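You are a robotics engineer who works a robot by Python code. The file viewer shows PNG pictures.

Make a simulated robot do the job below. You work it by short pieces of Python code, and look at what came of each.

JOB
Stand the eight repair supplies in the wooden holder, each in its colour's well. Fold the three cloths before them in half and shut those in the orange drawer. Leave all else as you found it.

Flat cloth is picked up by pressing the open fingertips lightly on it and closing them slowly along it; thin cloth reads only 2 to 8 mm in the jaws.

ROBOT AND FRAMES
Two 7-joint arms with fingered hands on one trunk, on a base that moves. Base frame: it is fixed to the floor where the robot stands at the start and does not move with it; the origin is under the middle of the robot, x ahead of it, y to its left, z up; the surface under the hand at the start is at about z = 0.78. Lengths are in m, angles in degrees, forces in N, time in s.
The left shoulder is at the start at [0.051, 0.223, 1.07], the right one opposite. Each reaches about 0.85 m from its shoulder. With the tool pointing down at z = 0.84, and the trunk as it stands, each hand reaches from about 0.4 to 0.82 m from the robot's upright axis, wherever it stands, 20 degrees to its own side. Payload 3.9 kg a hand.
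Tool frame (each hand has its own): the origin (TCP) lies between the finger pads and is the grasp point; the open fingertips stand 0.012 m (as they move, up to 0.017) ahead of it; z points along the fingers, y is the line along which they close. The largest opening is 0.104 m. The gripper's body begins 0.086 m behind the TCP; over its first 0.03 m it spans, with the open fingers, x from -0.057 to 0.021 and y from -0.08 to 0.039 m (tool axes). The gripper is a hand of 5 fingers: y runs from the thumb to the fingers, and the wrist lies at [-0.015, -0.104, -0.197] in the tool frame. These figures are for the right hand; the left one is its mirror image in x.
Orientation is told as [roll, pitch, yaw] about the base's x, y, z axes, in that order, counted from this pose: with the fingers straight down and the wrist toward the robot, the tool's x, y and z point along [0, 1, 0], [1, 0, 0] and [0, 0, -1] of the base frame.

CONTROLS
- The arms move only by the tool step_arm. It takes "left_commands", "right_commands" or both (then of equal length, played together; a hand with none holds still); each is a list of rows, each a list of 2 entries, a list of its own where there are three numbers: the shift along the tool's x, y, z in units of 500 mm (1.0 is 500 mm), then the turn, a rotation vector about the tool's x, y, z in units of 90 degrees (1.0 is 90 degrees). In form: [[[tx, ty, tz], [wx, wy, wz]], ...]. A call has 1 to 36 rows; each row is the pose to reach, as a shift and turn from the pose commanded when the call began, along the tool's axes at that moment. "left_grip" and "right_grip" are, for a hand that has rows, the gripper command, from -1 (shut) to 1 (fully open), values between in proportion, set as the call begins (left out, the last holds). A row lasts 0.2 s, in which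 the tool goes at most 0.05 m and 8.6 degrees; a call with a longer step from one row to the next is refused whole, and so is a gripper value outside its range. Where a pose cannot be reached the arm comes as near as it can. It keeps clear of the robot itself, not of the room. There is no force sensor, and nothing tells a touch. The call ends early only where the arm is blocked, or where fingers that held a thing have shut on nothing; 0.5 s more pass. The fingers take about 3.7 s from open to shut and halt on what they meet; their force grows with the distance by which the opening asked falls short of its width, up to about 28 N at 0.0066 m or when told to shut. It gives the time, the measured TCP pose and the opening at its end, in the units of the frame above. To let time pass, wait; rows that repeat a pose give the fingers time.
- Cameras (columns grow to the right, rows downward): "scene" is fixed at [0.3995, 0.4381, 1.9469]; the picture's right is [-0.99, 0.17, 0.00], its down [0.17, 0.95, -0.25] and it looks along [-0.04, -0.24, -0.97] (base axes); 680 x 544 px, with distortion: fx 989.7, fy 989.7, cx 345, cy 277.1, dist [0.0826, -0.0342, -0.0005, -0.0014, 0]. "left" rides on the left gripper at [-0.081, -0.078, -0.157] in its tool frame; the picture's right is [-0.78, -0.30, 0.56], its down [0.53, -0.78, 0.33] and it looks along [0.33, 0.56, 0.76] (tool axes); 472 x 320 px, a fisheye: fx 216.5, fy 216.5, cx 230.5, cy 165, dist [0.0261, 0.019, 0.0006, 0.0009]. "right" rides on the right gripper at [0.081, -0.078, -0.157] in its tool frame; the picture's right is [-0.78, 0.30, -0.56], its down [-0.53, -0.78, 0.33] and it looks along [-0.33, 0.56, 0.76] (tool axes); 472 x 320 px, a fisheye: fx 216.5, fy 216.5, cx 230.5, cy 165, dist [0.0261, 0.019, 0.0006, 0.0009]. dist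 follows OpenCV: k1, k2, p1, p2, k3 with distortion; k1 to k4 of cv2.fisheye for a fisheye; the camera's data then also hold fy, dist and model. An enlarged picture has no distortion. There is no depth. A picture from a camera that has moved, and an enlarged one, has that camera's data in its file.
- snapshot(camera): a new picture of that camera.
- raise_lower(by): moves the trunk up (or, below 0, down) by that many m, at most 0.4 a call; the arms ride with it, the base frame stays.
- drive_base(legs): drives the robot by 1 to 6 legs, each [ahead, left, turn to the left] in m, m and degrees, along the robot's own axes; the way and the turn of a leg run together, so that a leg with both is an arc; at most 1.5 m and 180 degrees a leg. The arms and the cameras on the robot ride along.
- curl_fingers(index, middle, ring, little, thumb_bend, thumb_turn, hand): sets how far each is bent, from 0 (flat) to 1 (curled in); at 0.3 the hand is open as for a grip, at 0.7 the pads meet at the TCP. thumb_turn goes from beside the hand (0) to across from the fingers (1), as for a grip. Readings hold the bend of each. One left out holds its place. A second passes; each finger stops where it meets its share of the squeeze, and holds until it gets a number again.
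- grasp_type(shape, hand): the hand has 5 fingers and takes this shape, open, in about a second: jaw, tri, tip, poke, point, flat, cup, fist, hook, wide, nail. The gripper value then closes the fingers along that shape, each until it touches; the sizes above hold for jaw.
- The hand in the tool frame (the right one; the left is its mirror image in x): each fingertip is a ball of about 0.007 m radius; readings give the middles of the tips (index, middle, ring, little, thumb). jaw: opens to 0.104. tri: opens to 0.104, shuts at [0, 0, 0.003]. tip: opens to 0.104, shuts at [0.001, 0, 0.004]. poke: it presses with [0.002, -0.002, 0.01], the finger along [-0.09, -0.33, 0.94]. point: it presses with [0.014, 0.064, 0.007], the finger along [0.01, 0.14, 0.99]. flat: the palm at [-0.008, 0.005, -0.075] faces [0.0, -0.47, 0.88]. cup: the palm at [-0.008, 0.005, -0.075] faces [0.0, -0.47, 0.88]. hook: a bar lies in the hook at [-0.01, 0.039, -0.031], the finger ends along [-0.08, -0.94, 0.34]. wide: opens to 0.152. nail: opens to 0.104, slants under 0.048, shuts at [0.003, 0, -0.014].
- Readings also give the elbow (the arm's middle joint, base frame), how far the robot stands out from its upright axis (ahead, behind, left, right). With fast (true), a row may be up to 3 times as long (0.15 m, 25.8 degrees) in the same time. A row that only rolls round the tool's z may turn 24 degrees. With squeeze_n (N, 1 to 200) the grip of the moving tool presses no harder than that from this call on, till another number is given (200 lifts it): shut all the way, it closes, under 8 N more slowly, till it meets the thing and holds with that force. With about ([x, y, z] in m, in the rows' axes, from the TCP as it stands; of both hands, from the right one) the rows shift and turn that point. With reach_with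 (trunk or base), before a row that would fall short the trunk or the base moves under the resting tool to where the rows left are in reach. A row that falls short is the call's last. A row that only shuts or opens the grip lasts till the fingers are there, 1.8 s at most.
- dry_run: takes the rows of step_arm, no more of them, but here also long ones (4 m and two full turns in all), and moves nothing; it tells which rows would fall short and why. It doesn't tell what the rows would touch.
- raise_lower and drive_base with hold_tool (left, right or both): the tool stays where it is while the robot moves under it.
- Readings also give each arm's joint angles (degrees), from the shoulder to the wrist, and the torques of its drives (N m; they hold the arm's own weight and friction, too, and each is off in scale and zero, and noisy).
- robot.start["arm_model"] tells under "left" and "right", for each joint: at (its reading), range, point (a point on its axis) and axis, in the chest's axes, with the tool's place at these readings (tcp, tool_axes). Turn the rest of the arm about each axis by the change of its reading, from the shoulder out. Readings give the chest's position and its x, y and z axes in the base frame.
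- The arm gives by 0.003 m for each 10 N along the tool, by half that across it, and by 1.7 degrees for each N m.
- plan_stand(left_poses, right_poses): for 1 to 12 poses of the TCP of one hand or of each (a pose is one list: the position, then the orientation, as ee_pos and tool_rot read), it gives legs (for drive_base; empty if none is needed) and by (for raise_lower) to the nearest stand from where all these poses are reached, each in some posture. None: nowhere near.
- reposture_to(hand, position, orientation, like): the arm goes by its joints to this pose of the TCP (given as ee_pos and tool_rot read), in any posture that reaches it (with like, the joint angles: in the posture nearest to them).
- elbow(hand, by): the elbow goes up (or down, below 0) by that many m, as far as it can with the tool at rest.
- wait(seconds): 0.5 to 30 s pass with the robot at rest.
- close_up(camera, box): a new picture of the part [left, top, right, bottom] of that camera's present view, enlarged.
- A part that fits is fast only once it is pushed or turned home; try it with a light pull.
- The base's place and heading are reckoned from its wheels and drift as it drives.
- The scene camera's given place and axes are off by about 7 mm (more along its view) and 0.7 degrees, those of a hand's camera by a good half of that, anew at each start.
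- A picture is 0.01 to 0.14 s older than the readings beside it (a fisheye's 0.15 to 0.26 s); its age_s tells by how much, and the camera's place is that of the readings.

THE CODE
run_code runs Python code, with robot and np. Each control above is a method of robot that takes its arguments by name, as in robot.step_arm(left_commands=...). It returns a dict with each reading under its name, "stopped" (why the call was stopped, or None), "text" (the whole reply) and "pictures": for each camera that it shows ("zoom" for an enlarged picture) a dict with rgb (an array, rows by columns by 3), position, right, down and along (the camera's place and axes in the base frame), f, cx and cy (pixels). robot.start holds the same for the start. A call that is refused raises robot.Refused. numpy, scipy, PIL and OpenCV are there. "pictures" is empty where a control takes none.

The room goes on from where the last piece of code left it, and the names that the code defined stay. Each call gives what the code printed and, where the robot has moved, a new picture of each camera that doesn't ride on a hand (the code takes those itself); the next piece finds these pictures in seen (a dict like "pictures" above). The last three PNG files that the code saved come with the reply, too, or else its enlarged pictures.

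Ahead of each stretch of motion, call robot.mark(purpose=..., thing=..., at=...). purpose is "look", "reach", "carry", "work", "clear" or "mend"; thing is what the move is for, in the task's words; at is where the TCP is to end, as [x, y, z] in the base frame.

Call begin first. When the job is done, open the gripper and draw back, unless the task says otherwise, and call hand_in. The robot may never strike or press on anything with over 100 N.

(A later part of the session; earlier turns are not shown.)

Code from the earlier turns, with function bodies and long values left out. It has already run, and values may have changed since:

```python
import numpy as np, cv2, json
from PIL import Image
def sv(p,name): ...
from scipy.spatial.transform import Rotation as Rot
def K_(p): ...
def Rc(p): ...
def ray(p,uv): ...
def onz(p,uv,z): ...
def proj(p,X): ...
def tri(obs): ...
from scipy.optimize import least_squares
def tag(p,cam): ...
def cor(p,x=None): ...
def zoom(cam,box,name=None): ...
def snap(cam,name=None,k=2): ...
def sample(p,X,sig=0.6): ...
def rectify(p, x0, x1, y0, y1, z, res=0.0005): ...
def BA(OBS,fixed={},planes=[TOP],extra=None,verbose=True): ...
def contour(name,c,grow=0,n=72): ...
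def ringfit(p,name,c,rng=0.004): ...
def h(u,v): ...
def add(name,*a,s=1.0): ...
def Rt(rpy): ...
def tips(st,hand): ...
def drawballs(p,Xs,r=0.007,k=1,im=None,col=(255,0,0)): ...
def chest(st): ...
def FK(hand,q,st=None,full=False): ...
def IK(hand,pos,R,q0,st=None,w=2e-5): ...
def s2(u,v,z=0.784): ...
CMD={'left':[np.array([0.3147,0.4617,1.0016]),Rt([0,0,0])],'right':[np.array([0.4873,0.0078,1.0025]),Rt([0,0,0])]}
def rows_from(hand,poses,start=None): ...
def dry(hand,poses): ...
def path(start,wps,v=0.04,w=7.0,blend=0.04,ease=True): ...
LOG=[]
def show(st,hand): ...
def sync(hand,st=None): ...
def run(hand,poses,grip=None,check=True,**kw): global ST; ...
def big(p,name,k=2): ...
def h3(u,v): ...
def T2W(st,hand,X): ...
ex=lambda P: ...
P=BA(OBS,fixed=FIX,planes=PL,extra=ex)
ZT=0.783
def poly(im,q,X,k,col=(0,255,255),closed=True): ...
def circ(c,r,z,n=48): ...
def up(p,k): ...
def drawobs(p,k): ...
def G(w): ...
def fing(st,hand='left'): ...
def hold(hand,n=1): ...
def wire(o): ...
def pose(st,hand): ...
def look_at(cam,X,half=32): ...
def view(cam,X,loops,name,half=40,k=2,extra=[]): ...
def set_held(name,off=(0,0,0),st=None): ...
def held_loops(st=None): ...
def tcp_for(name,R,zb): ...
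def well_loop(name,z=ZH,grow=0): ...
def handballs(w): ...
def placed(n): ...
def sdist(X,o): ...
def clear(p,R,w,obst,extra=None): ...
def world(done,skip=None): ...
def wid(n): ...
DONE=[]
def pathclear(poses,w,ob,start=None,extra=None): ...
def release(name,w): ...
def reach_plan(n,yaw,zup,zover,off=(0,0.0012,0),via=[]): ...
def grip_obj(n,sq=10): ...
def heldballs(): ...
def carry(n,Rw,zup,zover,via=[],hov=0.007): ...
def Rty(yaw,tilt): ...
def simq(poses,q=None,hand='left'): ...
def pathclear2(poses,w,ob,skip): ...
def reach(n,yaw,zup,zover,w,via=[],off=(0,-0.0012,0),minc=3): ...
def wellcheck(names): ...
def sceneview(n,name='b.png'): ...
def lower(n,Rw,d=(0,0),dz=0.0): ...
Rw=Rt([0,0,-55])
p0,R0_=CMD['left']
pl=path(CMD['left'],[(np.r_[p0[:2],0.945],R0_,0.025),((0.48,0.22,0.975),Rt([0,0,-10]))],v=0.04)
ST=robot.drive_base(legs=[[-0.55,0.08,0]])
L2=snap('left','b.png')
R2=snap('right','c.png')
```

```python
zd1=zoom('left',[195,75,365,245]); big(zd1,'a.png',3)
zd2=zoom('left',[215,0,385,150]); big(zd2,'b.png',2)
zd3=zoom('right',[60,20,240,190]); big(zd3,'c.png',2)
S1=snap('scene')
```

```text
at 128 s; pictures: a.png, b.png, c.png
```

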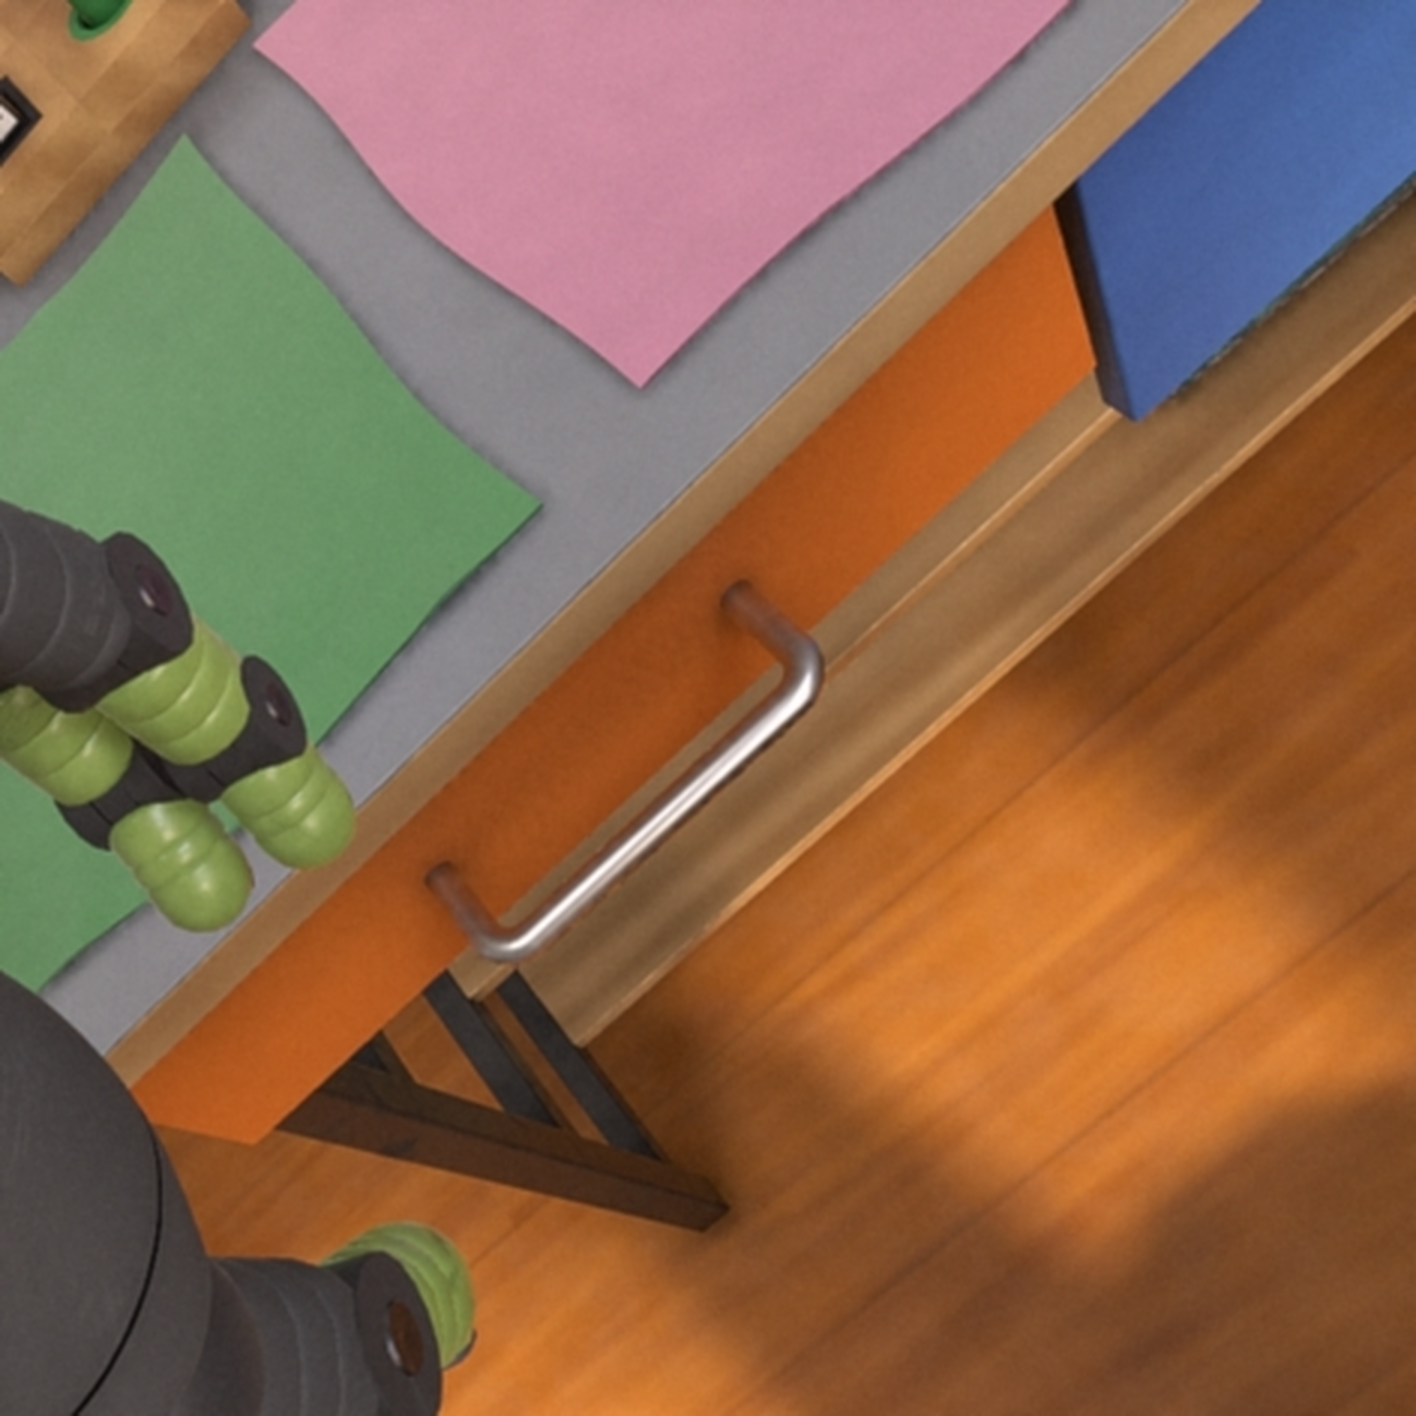

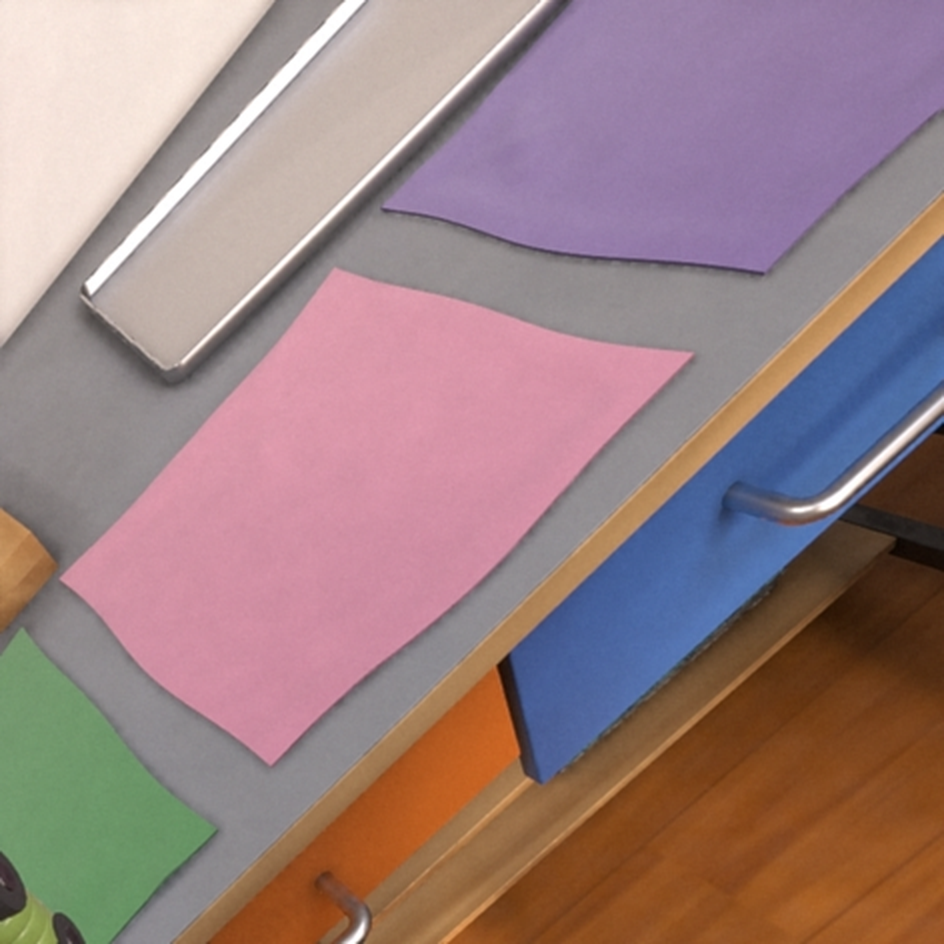

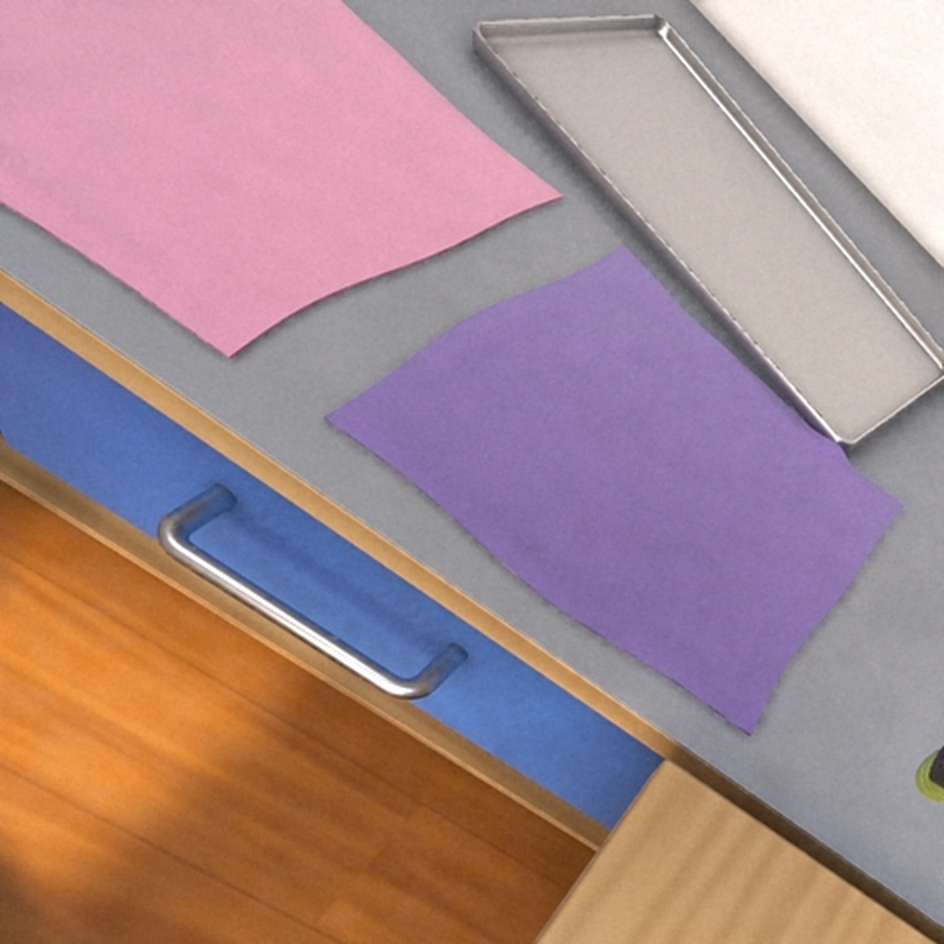

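```python
zs3=zoom('scene',[440,260,680,452]); big(zs3,'a.png',2)
zs4=zoom('scene',[420,20,600,164]); big(zs4,'b.png',1)
Image.fromarray(rectify(cor(S1),0.0,0.45,-0.36,0.54,0.785,res=0.0007)).save('c.png')
```

```text
at 128 s; pictures: a.png, b.png, c.png
```

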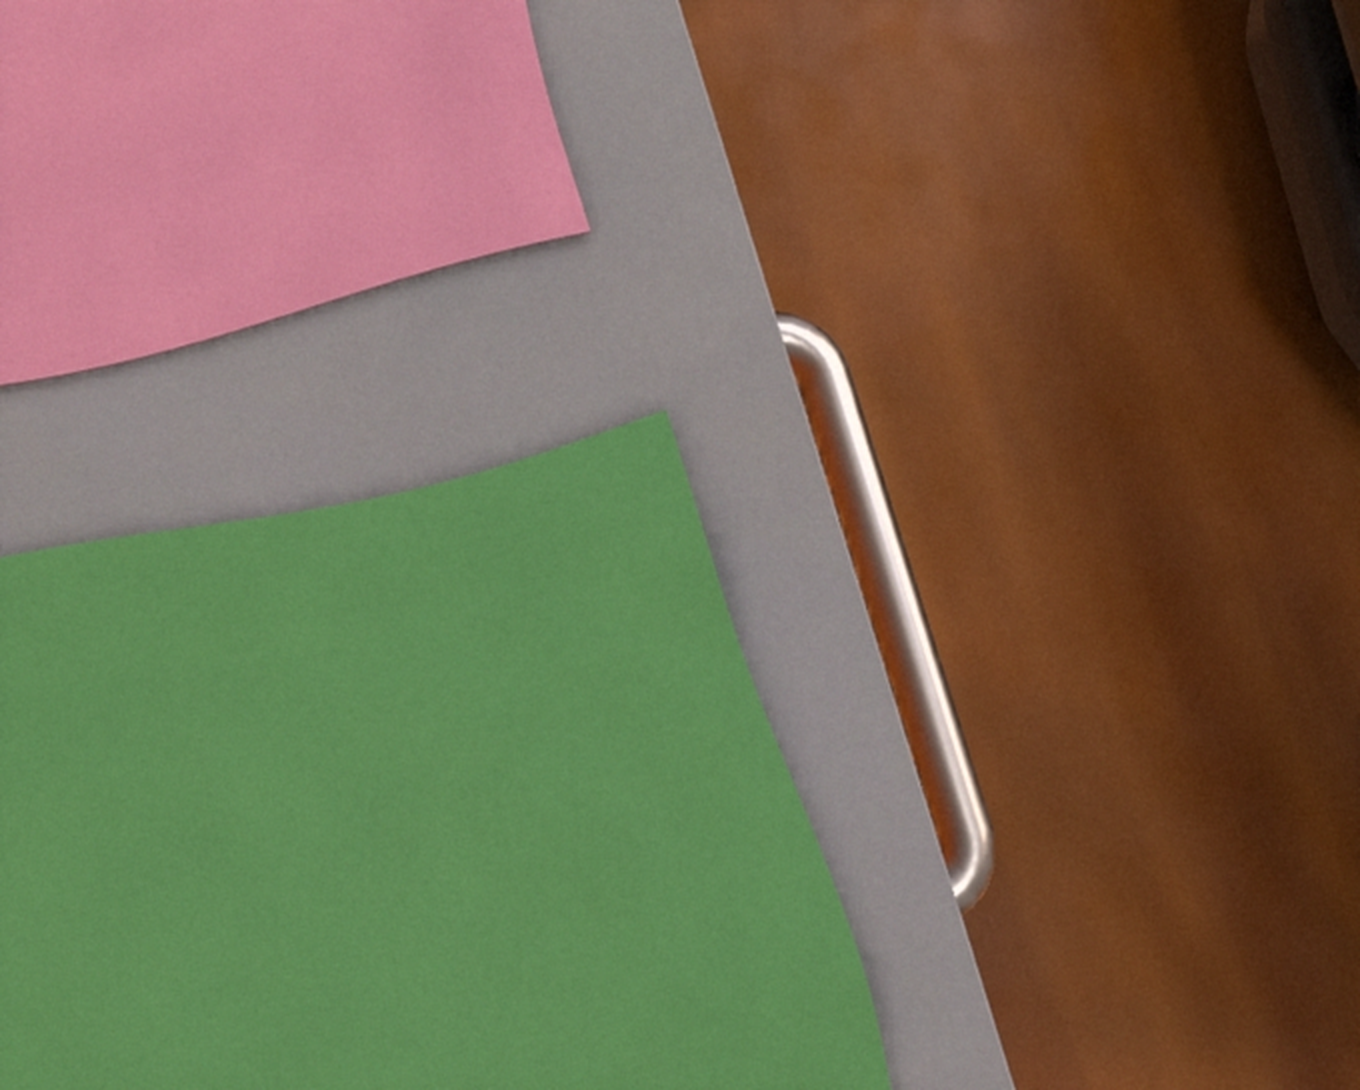

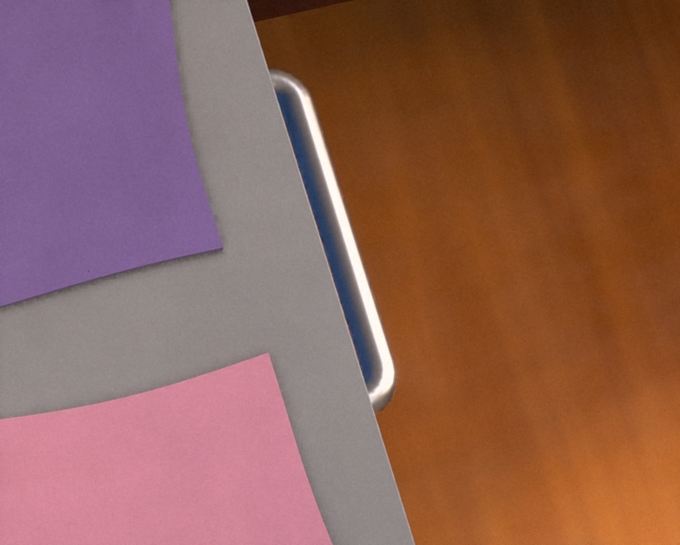

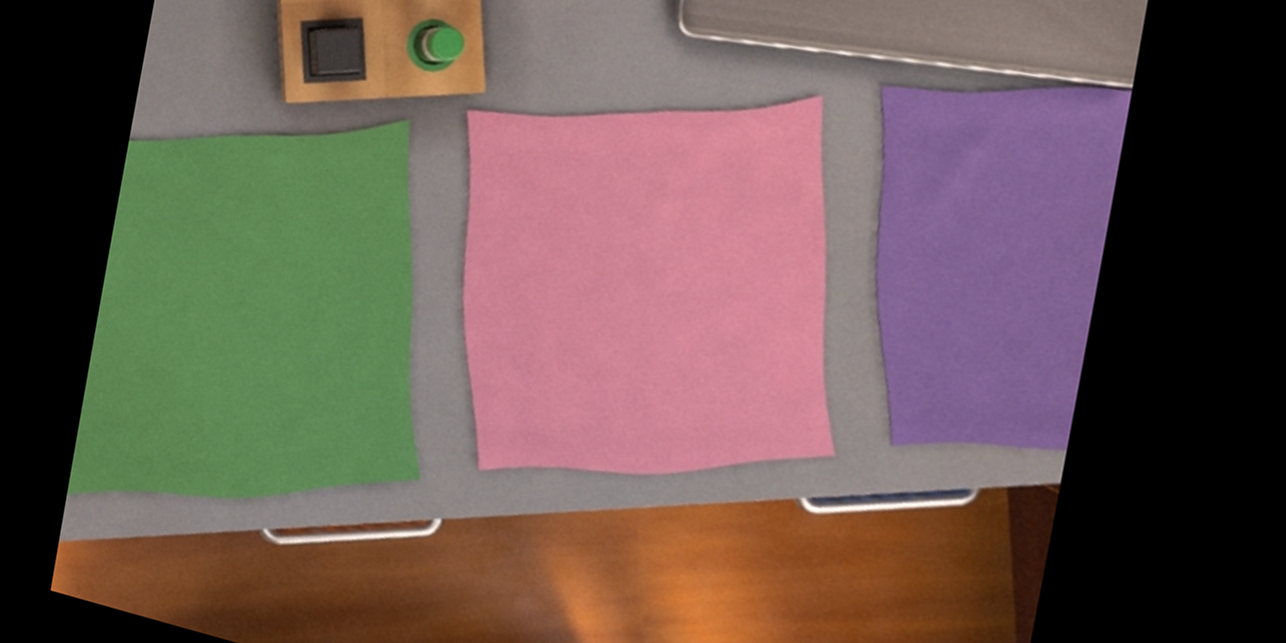

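```python
ZC=0.785
P['pink3']=onz(cor(zs3),h(590,232),ZC);P['green2']=onz(cor(zs3),h(666,408),ZC);P['pink4']=onz(cor(zs4),(269,352),ZC);P['pur3']=onz(cor(zs4),(222,249),ZC)
ODO=np.zeros(4) # world = Rz(th)*odom + (x,y,z)
def Rz(a): return Rot.from_euler('z',a).as_matrix()
def o2w(X,odo=None):
    odo=ODO if odo is None else odo; return np.array(X,float)@Rz(odo[3]).T+odo[:3]
def w2o(X,odo=None):
    odo=ODO if odo is None else odo; return (np.array(X,float)-odo[:3])@Rz(odo[3])
def W(p,odo=None):
    q=cor(p)
    if p['cam']=='scene': return q
    odo=ODO if odo is None else odo
    q['position']=o2w(q['position'],odo)
    for k in('right','down','along'): q[k]=Rz(odo[3])@q[k]
    return q
def localize(obs,fitz=True):
    def f(x):
        r=[(proj(W(p,x),X)-uv)*np.linalg.norm(X-W(p,x)['position'])/p['f']/0.001 for p,uv,X in obs]
        return np.r_[np.concatenate(r),x[2]/(0.002 if fitz else 1e-5)]
    s=least_squares(f,ODO,x_scale=0.002,loss='soft_l1'); print('odo',s.x[:3]*1000,np.degrees(s.x[3]),'res mm',s.fun.round(1)); return s.x
oL=[(zd1,h3(*uv),P[n]) for n,uv in dict(pinkc=(253,46),greenc=(185,133),pink3=(640,388),green2=(543,506)).items()]
oL+=[(zd2,h(*uv),P[n]) for n,uv in dict(pinkc=(59,579),greenc=(22,627),pink3=(272,767),green2=(217,830),pink2=(334,267),pink4=(695,353),pur1=(382,209),pur3=(765,272)).items()]
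oR=[(zd3,h(*uv),P[n]) for n,uv in dict(pink2=(563,197),pink4=(230,357),pur1=(623,245),pur3=(325,417),pur2=(904,508)).items()]
localize(oL);localize(oR);ODO=localize(oL+oR)
P['pur4']=onz(W(zd3),h(751,736),ZC); print({k:P[k] for k in('pink3','pink4','green2','pur3','pur4')})
# handle: bar line seen by scene and left camera
def plane(p,a,b):
    v=ray(p,[a,b]); n=np.cross(v[0],v[1]); n/=np.linalg.norm(n); return n,n@p['position']
n1,d1=plane(W(zs3),h(846,400),h(968,815)); n2,d2=plane(W(zd1),h3(775,722),h3(545,922))
for y in(0.25,0.3,0.35):
    print('bar',np.linalg.solve([n1,n2,[0,1,0]],[d1,d2,y]))
print('edge',onz(W(zs3),h(678,0),ZT),onz(W(zs3),h(1014,1088),ZT),onz(W(zs4),(247,0),ZT))
```

```text
odo [ 1.8683 -6.9309 -0.6472] -0.35780651676824066 res mm [-0.   0.2  0.3  0.2 -0.5  0.4 -0.2 -0.8  0.1  0.4  0.3  0.1 -1.3 -0.1
  0.1 -0.4  0.9  0.8  1.2 -0.4 -0.4 -0.3 -0.4 -0.  -0.3]
odo [ 2.6246 -5.7342 -2.4371] -0.3898001363769106 res mm [ 0.1  0.4 -0.3  0.3 -0.1  1.2  0.1 -0.7  0.  -1.6 -1.2]
odo [ 1.5826 -6.7425 -0.6895] -0.3782578120105708 res mm [-0.1  0.1  0.2  0.1 -0.6  0.1 -0.2 -1.  -0.   0.3  0.2 -0.1 -1.3 -0.3
  0.1 -0.7  0.7  0.6  1.  -0.8 -0.7 -0.5 -0.6 -0.4 -0.6  1.1 -0.2  0.5
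 -0.9  1.8 -0.  -0.7 -1.4 -1.7 -0.3]
{'pink3': array([0.1212, 0.206 , 0.785 ]), 'pink4': array([ 0.1308, -0.0434,  0.785 ]), 'green2': array([0.1141, 0.2459, 0.785 ]), 'pur3': array([ 0.1383, -0.0829,  0.785 ]), 'pur4': array([ 0.1482, -0.3326,  0.785 ])}
bar [0.0543 0.25   0.7079]
bar [0.0524 0.3    0.7086]
bar [0.0504 0.35   0.7092]
edge [0.0904 0.1591 0.783 ] [0.0767 0.396  0.783 ] [ 0.1095 -0.1736  0.783 ]
at 128 s; pictures: none, as the robot has not moved
```

```python
TY=np.radians(3.2); ex_=np.array([np.cos(TY),np.sin(TY),0]); ey_=np.array([-np.sin(TY),np.cos(TY),0])
q=W(zd1); a=onz(q,h3(738,597),0.7086); b=onz(q,h3(441,879),0.7086); print('posts',a,b,(a+b)/2,np.degrees(np.arctan2(*(b-a)[[0,1]])))
FACE=(a+b)/2
def onplane(p,uv,X0,n):
    v=ray(p,uv)[0]; o=np.array(p['position']); return o+v*((X0-o)@n)/(v@n)
for n,uv in dict(bl=(255,1145),br=(1096,372),tr=(1055,205),tl=(131,1087),bluebl=(1135,420)).items(): print(n,onplane(q,h3(*uv),FACE,ex_))
E0=np.array([0.0822,0.3,0]); print('edge top/bottom',onplane(q,h3(600,572),E0,ex_),onplane(q,h3(640,590),E0,ex_))
print('bar dia',np.linalg.norm(onz(W(zs3),h(868,545),0.7086)-onz(W(zs3),h(908,533),0.7086)))
q=W(zd3); print('side desk',[onz(q,h(*uv),z) for uv in((665,761),(535,943)) for z in(0.75,0.72)],onz(W(R2),h(145,638),0.75),onz(W(R2),h(510,420),0.75))
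print('base',onz(W(L2),h(778,590),0.15),onz(W(L2),h(880,460),0.15),onz(W(R2),h(62,540),0.15), o2w([ST['robot x, y, heading'][0],ST['robot x, y, heading'][1],0]))
print('legs',onz(W(zd1),h3(715,1222),0),onz(W(L2),h(848,257),0),onz(W(L2),h(893,245),0),onz(W(zs4),(256,21),0.0),onz(W(zs4),(340,2),0))
```

```text
posts [0.0952 0.2222 0.7086] [0.087  0.351  0.7086] [0.0911 0.2866 0.7086] -3.621239601377064
bl [0.0803 0.4792 0.66  ]
br [0.1018 0.0948 0.6604]
tr [0.1019 0.093  0.7455]
tl [0.081  0.4668 0.7456]
bluebl [0.1023 0.0864 0.6174]
edge top/bottom [0.0852 0.2468 0.7819] [0.0854 0.2422 0.762 ]
bar dia 0.009468669985634493
side desk [array([ 0.121, -0.305,  0.75 ]), array([ 0.1378, -0.3058,  0.72  ]), array([-0.0022, -0.3111,  0.75  ]), array([ 0.0056, -0.3123,  0.72  ])] [-0.2414 -0.3264  0.75  ] [ 0.1499 -0.5607  0.75  ]
base [-0.3904  0.2813  0.15  ] [-0.3177 -0.032   0.15  ] [-0.3572 -0.1293  0.15  ] [-0.5499  0.0794 -0.0007]
legs [0.1342 0.5073 0.    ] [ 0.0593 -0.3838  0.    ] [-0.008  -0.5007  0.    ] [-0.0914 -0.5727 -0.    ] [-0.1415 -0.5759  0.    ]
at 128 s; pictures: none, as the robot has not moved
```

```python
sync('left');sync('right')
def wp(p,rpy,v=None):
    "world pose -> pose in the robot's reckoned frame"
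    a=(w2o(p),Rz(-ODO[3])@Rt(rpy)); return a if v is None else a+(v,)
def FKc(hand,q,st=None,full=False): return FK(hand,q,st,full)
BAR=np.array([0.0533,0.2845,0.7086]); TYd=3.2
for phi in(50,60):
    Rh=[0,-phi,TYd]; zt_=Rt(Rh)[:,2]; gH=BAR+0.001*zt_
    chain=[wp(gH-0.08*zt_,Rh),wp(gH,Rh)]+[wp(gH-d*ex_,Rh) for d in(0.1,0.2,0.25,0.28,0.31)]
    print(phi,dry('left',chain).split('\n')[0])
    s=simq(path(CMD['left'],chain)); print('   ',[(a[0].round(),round(a[1],3),a[2].round(2)) for a in s[::5]+s[-1:]])
def lst(p,rpy): return [float(a) for a in w2o(p)]+[float(a) for a in rpy]
for name,c in(('pink',(0.252,0.085)),('green',(0.236,0.374)),('purple',(0.27,-0.204))):
    L=[lst((c[0],c[1]+0.103,z),(0,0,-8)) for z in(0.792,0.93)]+[lst((x,0.28+0.103,z),(0,0,-8)) for x,z in((0.04,0.82),(-0.08,0.69))]
    Rr=[lst((c[0],c[1]-0.103,z),(0,0,12)) for z in(0.792,0.93)]+[lst((x,0.28-0.103,z),(0,0,12)) for x,z in((0.04,0.82),(-0.08,0.69))]
    for k in(2,4):
        try: r=robot.plan_stand(left_poses=L[:k],right_poses=Rr[:k]); print(name,k,r['text'] if r else None)
        except Exception as e: print(name,e)
```

```text
50 every row is in reach
    [(array([106.,  63., -81., 123.,  71., -77.,  53.]), np.float64(0.0), array([-0.35,  0.59,  1.1 ])), (array([ 72.,  60., -92., 128., -10., -68.,  93.]), np.float64(0.0), array([-0.35,  0.58,  0.99])), (array([ 58.,  44., -96.,  98., -45., -69., 118.]), np.float64(0.0), array([-0.32,  0.52,  0.91])), (array([  42.,   52., -106.,  123.,  -63.,  -93.,  112.]), np.float64(0.0), array([-0.4 ,  0.55,  0.89])), (array([  33.,   52., -112.,  127.,  -76., -102.,  109.]), np.float64(0.0), array([-0.43,  0.55,  0.87]))]
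60 every row is in reach
    [(array([106.,  63., -80., 123.,  71., -77.,  53.]), np.float64(0.0), array([-0.35,  0.59,  1.1 ])), (array([ 73.,  62., -92., 132., -11., -68.,  92.]), np.float64(0.0), array([-0.36,  0.59,  1.  ])), (array([ 56.,  41., -97.,  92., -57., -74., 125.]), np.float64(0.0), array([-0.32,  0.51,  0.89])), (array([  43.,   48., -105.,  112.,  -69.,  -93.,  118.]), np.float64(0.0), array([-0.38,  0.54,  0.88])), (array([  31.,   48., -113.,  119.,  -85., -107.,  112.]), np.float64(0.0), array([-0.43,  0.54,  0.85]))]
pink 2 legs: [[0.15, 0.0, 0.0]]
by: -0.1
pink 4 legs: [[0.225, -0.075, 0.0]]
by: 0.0
green 2 legs: [[0.225, 0.15, 0.0]]
by: 0.0
green 4 legs: [[0.225, 0.075, 0.0], [0.0, 0.0, 15.0]]
by: 0.0
purple 2 legs: [[0.225, -0.15, 0.0]]
by: 0.0
purple 4 legs: [[0.3, -0.075, 0.0]]
by: 0.1
at 128 s; pictures: scene
```

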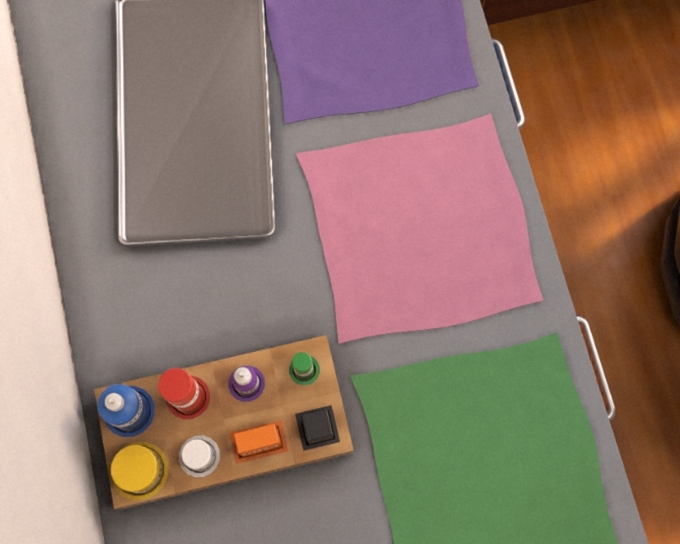

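```python
Rh=[0,-57,TYd]; zt_=Rt(Rh)[:,2]; gH=BAR+0.002*zt_
pl=path(CMD['left'],[wp(gH-0.085*zt_+[0,0,0.015],Rh,0.04),wp(gH-0.03*zt_,Rh,0.025),wp(gH,Rh,0.013)])
# clearance to the table's edge and the drawer's face along the way
def tableclear(poses,w,hand='left',face=True):
    B=handballs(w).copy()
    if hand=='right': B[:,0]*=-1
    m=9
    for p,R in poses:
        X=o2w(B[:,:3]@R.T+p); dx=-(X-[0.0822,0.3,0])@ex_; dz=X[:,2]-ZT
        m=min(m,(np.hypot(np.maximum(dx+np.where(X[:,2]<0.75,0.008,0),0),np.maximum(dz,0))-B[:,3]).min())
    return m
print(len(pl),tableclear(pl,0.045))
robot.mark(purpose='reach',thing='orange drawer',at=w2o(gH).tolist())
run('left',pl)
z=zoom('left',[170,130,310,270]); im=up(z,2)
poly(im,W(z),np.array([BAR-0.05*ey_,BAR+0.05*ey_]),2,closed=False); Image.fromarray(im).save('a.png')
```

```text
15 0.009121296471637438
t=130.8 stopped=None left: pos [0.0521, 0.2922, 0.708] rot [-0.1, -57.0, 3.7] w 0.0452 q [57.7, 39.9, -97.4, 89.0, -52.9, -70.2, 125.6] elbow [-0.311, 0.505, 0.896]
at 131 s; pictures: scene, a.png
```

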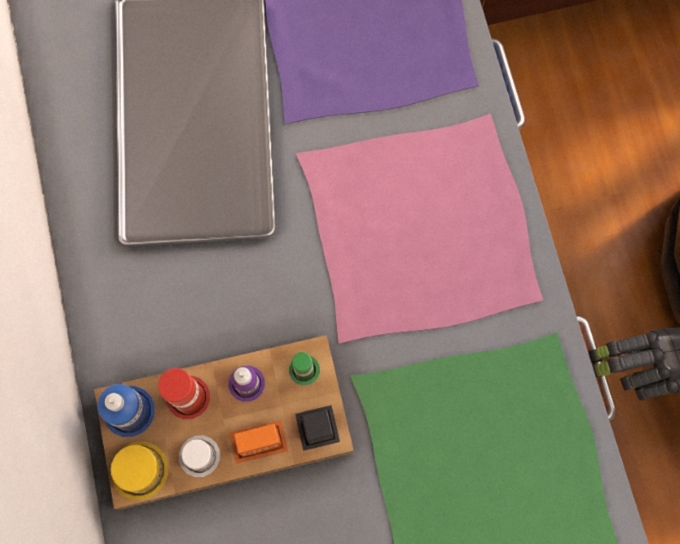

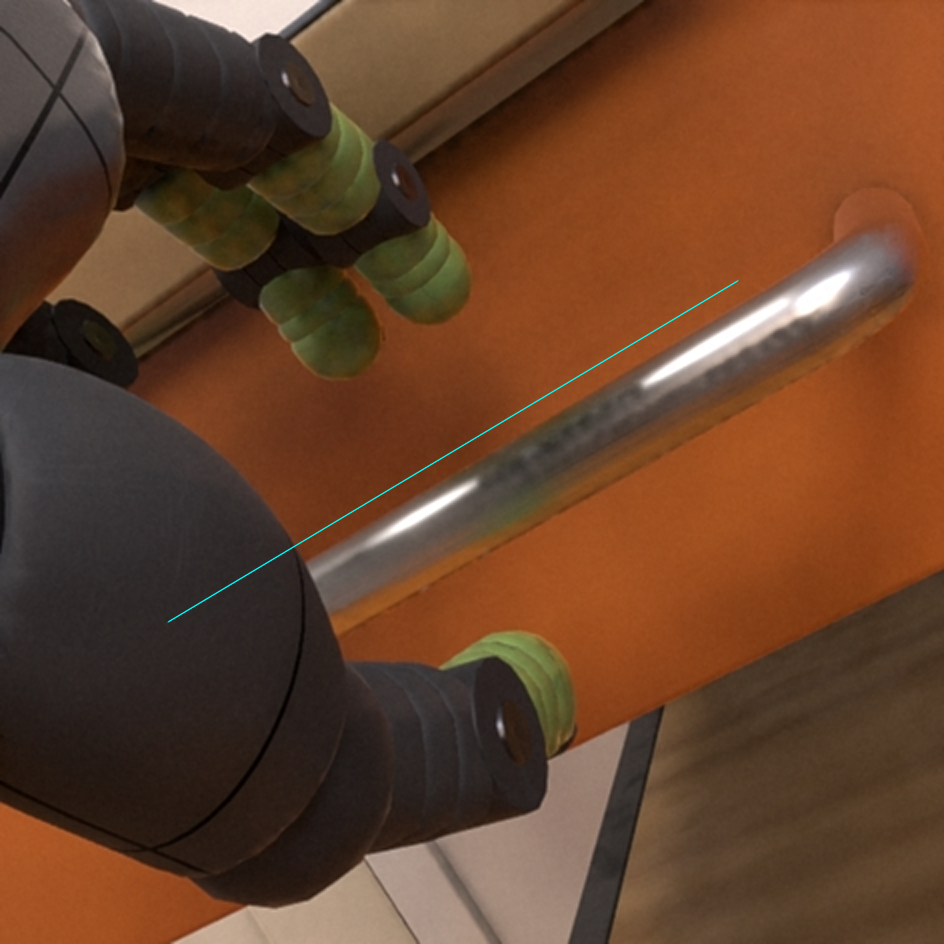

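```python
zH=z
n3,d3=plane(W(zH),h(400,557),h(760,353))
for nm,(na,da),(nb,db) in(('scene+new',(n1,d1),(n3,d3)),('old+new',(n2,d2),(n3,d3))):
    print(nm,[np.linalg.solve([na,nb,[0,1,0]],[da,db,y]) for y in(0.25,0.2845,0.32)])
print(n1,n2,n3)
zs=zoom('scene',[560,300,680,420]); im=up(zs,2)
drawballs(zs,o2w(T2W(ST,'left',ST['left_fingertips'])),k=2,im=im)
Image.fromarray(im).save('a.png')
```

```text
scene+new [array([0.052, 0.25 , 0.7  ]), array([0.0505, 0.2845, 0.7001]), array([0.0491, 0.32  , 0.7002])]
old+new [array([0.0589, 0.25  , 0.6987]), array([0.0578, 0.2845, 0.6987]), array([0.0567, 0.32  , 0.6987])]
[ 0.9598  0.0405 -0.2779] [0.8913 0.0281 0.4526] [-0.1824 -0.0056 -0.9832]
at 131 s; pictures: a.png
```

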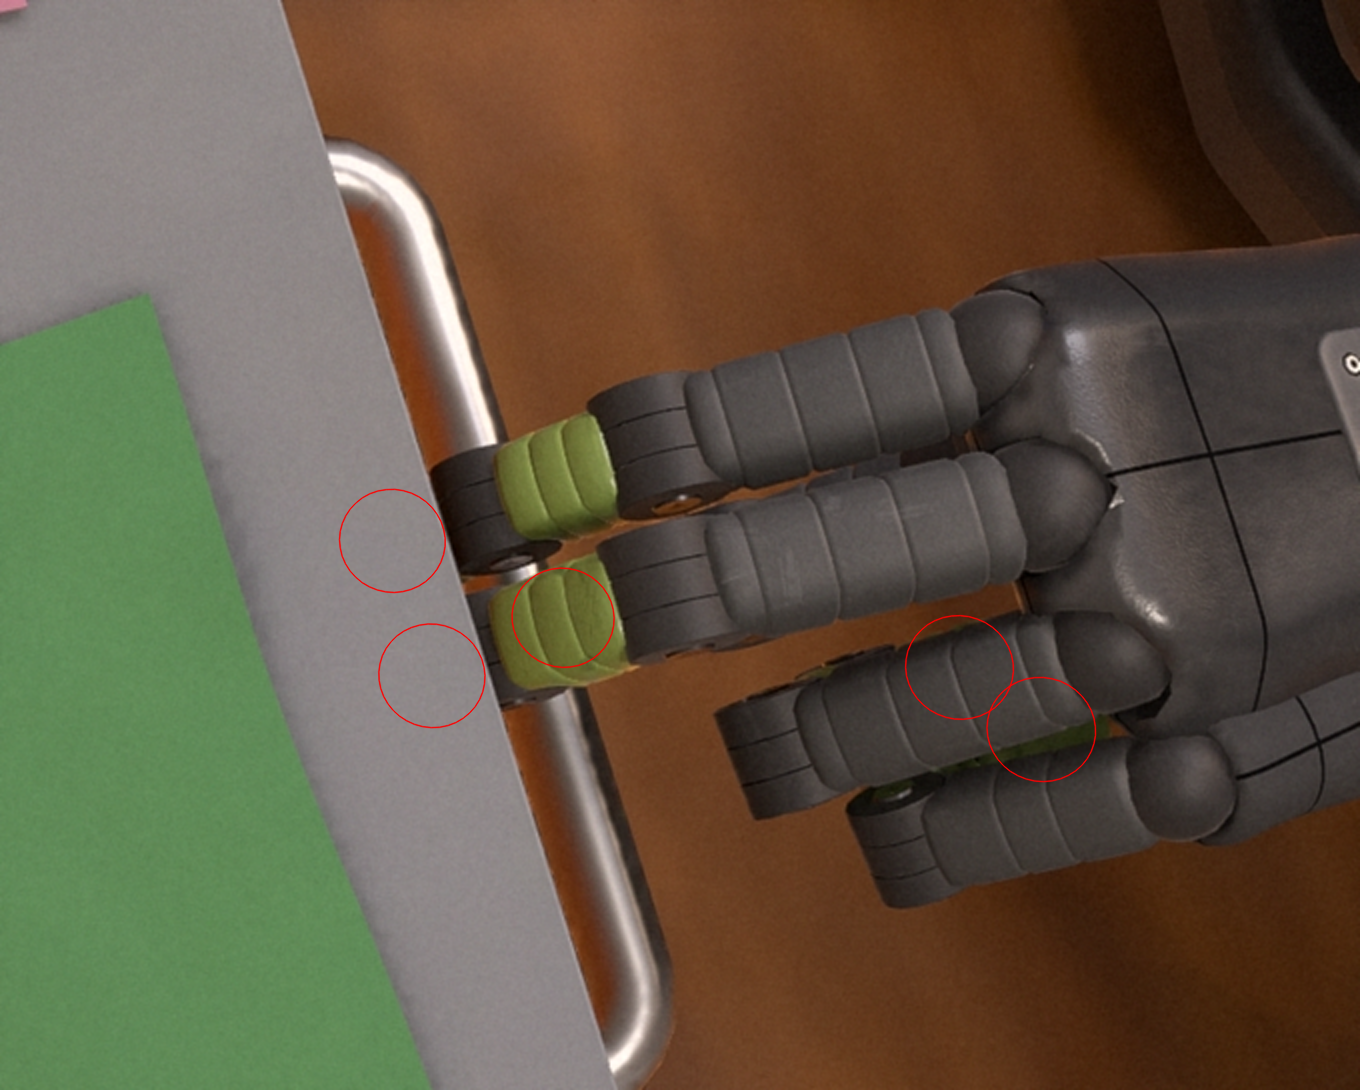

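```python
BAR=np.array([0.053,0.2845,0.6995]); gH=BAR+0.002*zt_+0.001*Rt(Rh)[:,1]
robot.mark(purpose='reach',thing='orange drawer',at=w2o(gH).tolist())
pl=path(CMD['left'],[wp(gH,Rh)],v=0.005); pl+= [pl[-1]]*4
run('left',pl,grip=-1,squeeze_n=25); fing(ST)
z=zoom('left',[170,130,310,270]); im=up(z,2)
poly(im,W(z),np.array([BAR-0.05*ey_,BAR+0.05*ey_]),2,closed=False); Image.fromarray(im).save('a.png')
```

```text
t=132.9 stopped=None left: pos [0.0524, 0.2912, 0.6995] rot [-0.1, -56.9, 3.7] w 0.0053 q [57.0, 39.0, -97.4, 87.3, -53.7, -70.0, 126.6] elbow [-0.311, 0.501, 0.891]
  bend [0.65, 0.65, 0.95, 0.96, 0.71, 1.0] w 0.0053 tips [[-0.0092, 0.0146, 0.0035], [0.0085, 0.0132, 0.0033], [0.0251, -0.0071, -0.0546], [0.036, -0.0085, -0.0622], [-0.0006, -0.0086, 0.0023]]
at 133 s; pictures: scene, a.png
```

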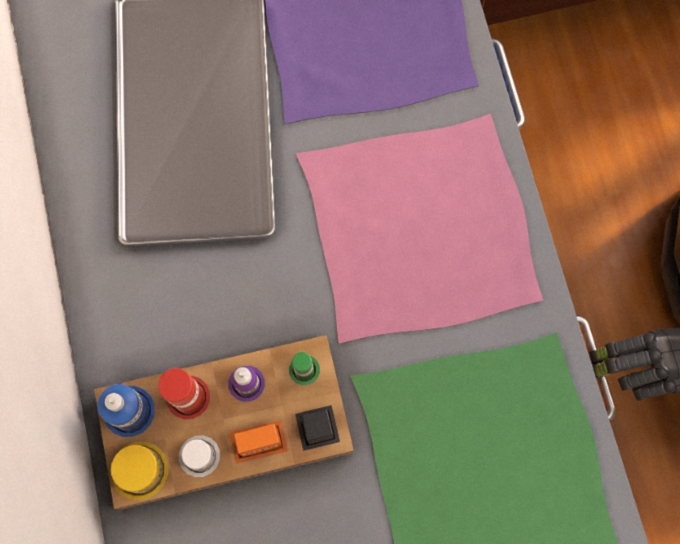

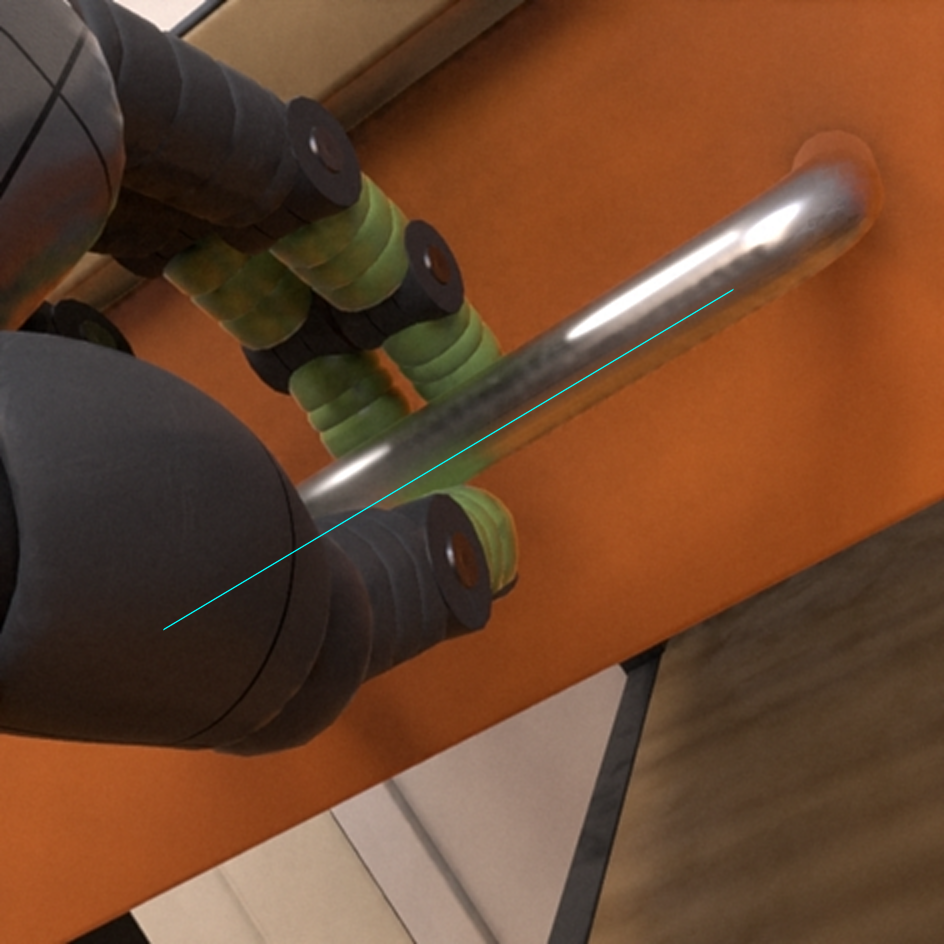

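```python
robot.mark(purpose='work',thing='orange drawer',at=w2o(gH-0.2*ex_).tolist())
t0=np.array(ST['left_joint torques'])
run('left',path(CMD['left'],[wp(gH-0.015*ex_,Rh,0.006),wp(gH-0.20*ex_,Rh,0.02)])); fing(ST); print(ST['left_joint torques'],t0,CMD['left'][0])
snap('left','a.png'); snap('right','b.png')
```

```text
t=136.1 stopped=None left: pos [-0.1457, 0.2795, 0.6943] rot [-0.1, -56.8, 3.6] w 0.0032 q [41.8, 48.2, -105.6, 113.4, -68.4, -93.3, 117.6] elbow [-0.387, 0.54, 0.872]
  bend [0.71, 0.72, 1.0, 1.0, 0.72, 1.0] w 0.0032 tips [[-0.0089, 0.0058, 0.0025], [0.0107, 0.0034, 0.0004], [0.0251, -0.004, -0.0652], [0.0374, -0.0045, -0.0716], [-0.0009, -0.0029, 0.0025]]
[11.5, 5.51, 8.18, 8.93, -4.61, -2.83, 0.22] [11.62  2.87  5.75  2.73 -0.94 -0.66  0.03] [-0.1479  0.2792  0.6999]
at 136 s; pictures: scene, a.png, b.png
```

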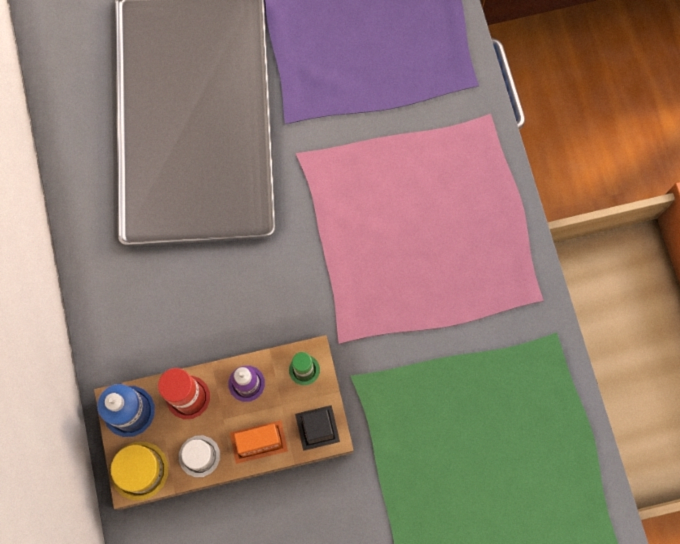

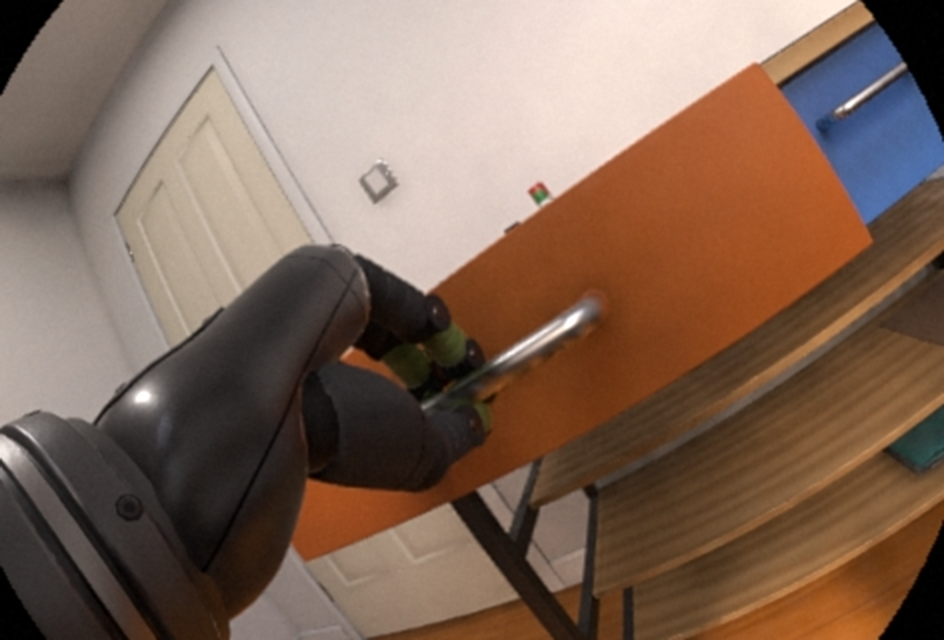

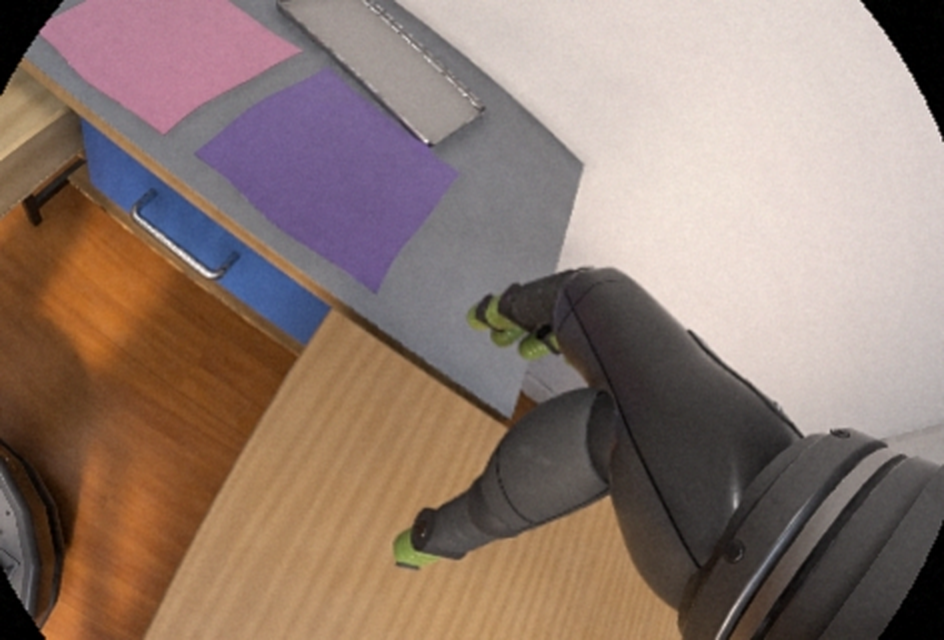

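```python
z=zoom('left',[180,130,320,270]); im=up(z,2)
poly(im,W(z),np.array([BAR-0.05*ey_,BAR+0.05*ey_])-0.2*ex_,2,closed=False); Image.fromarray(im).save('a.png'); zH2=z
zs5=zoom('scene',[530,160,680,280],'b.png'); zs6=zoom('scene',[580,440,680,544],'c.png')
```

```text
at 136 s; pictures: a.png, b.png, c.png
```

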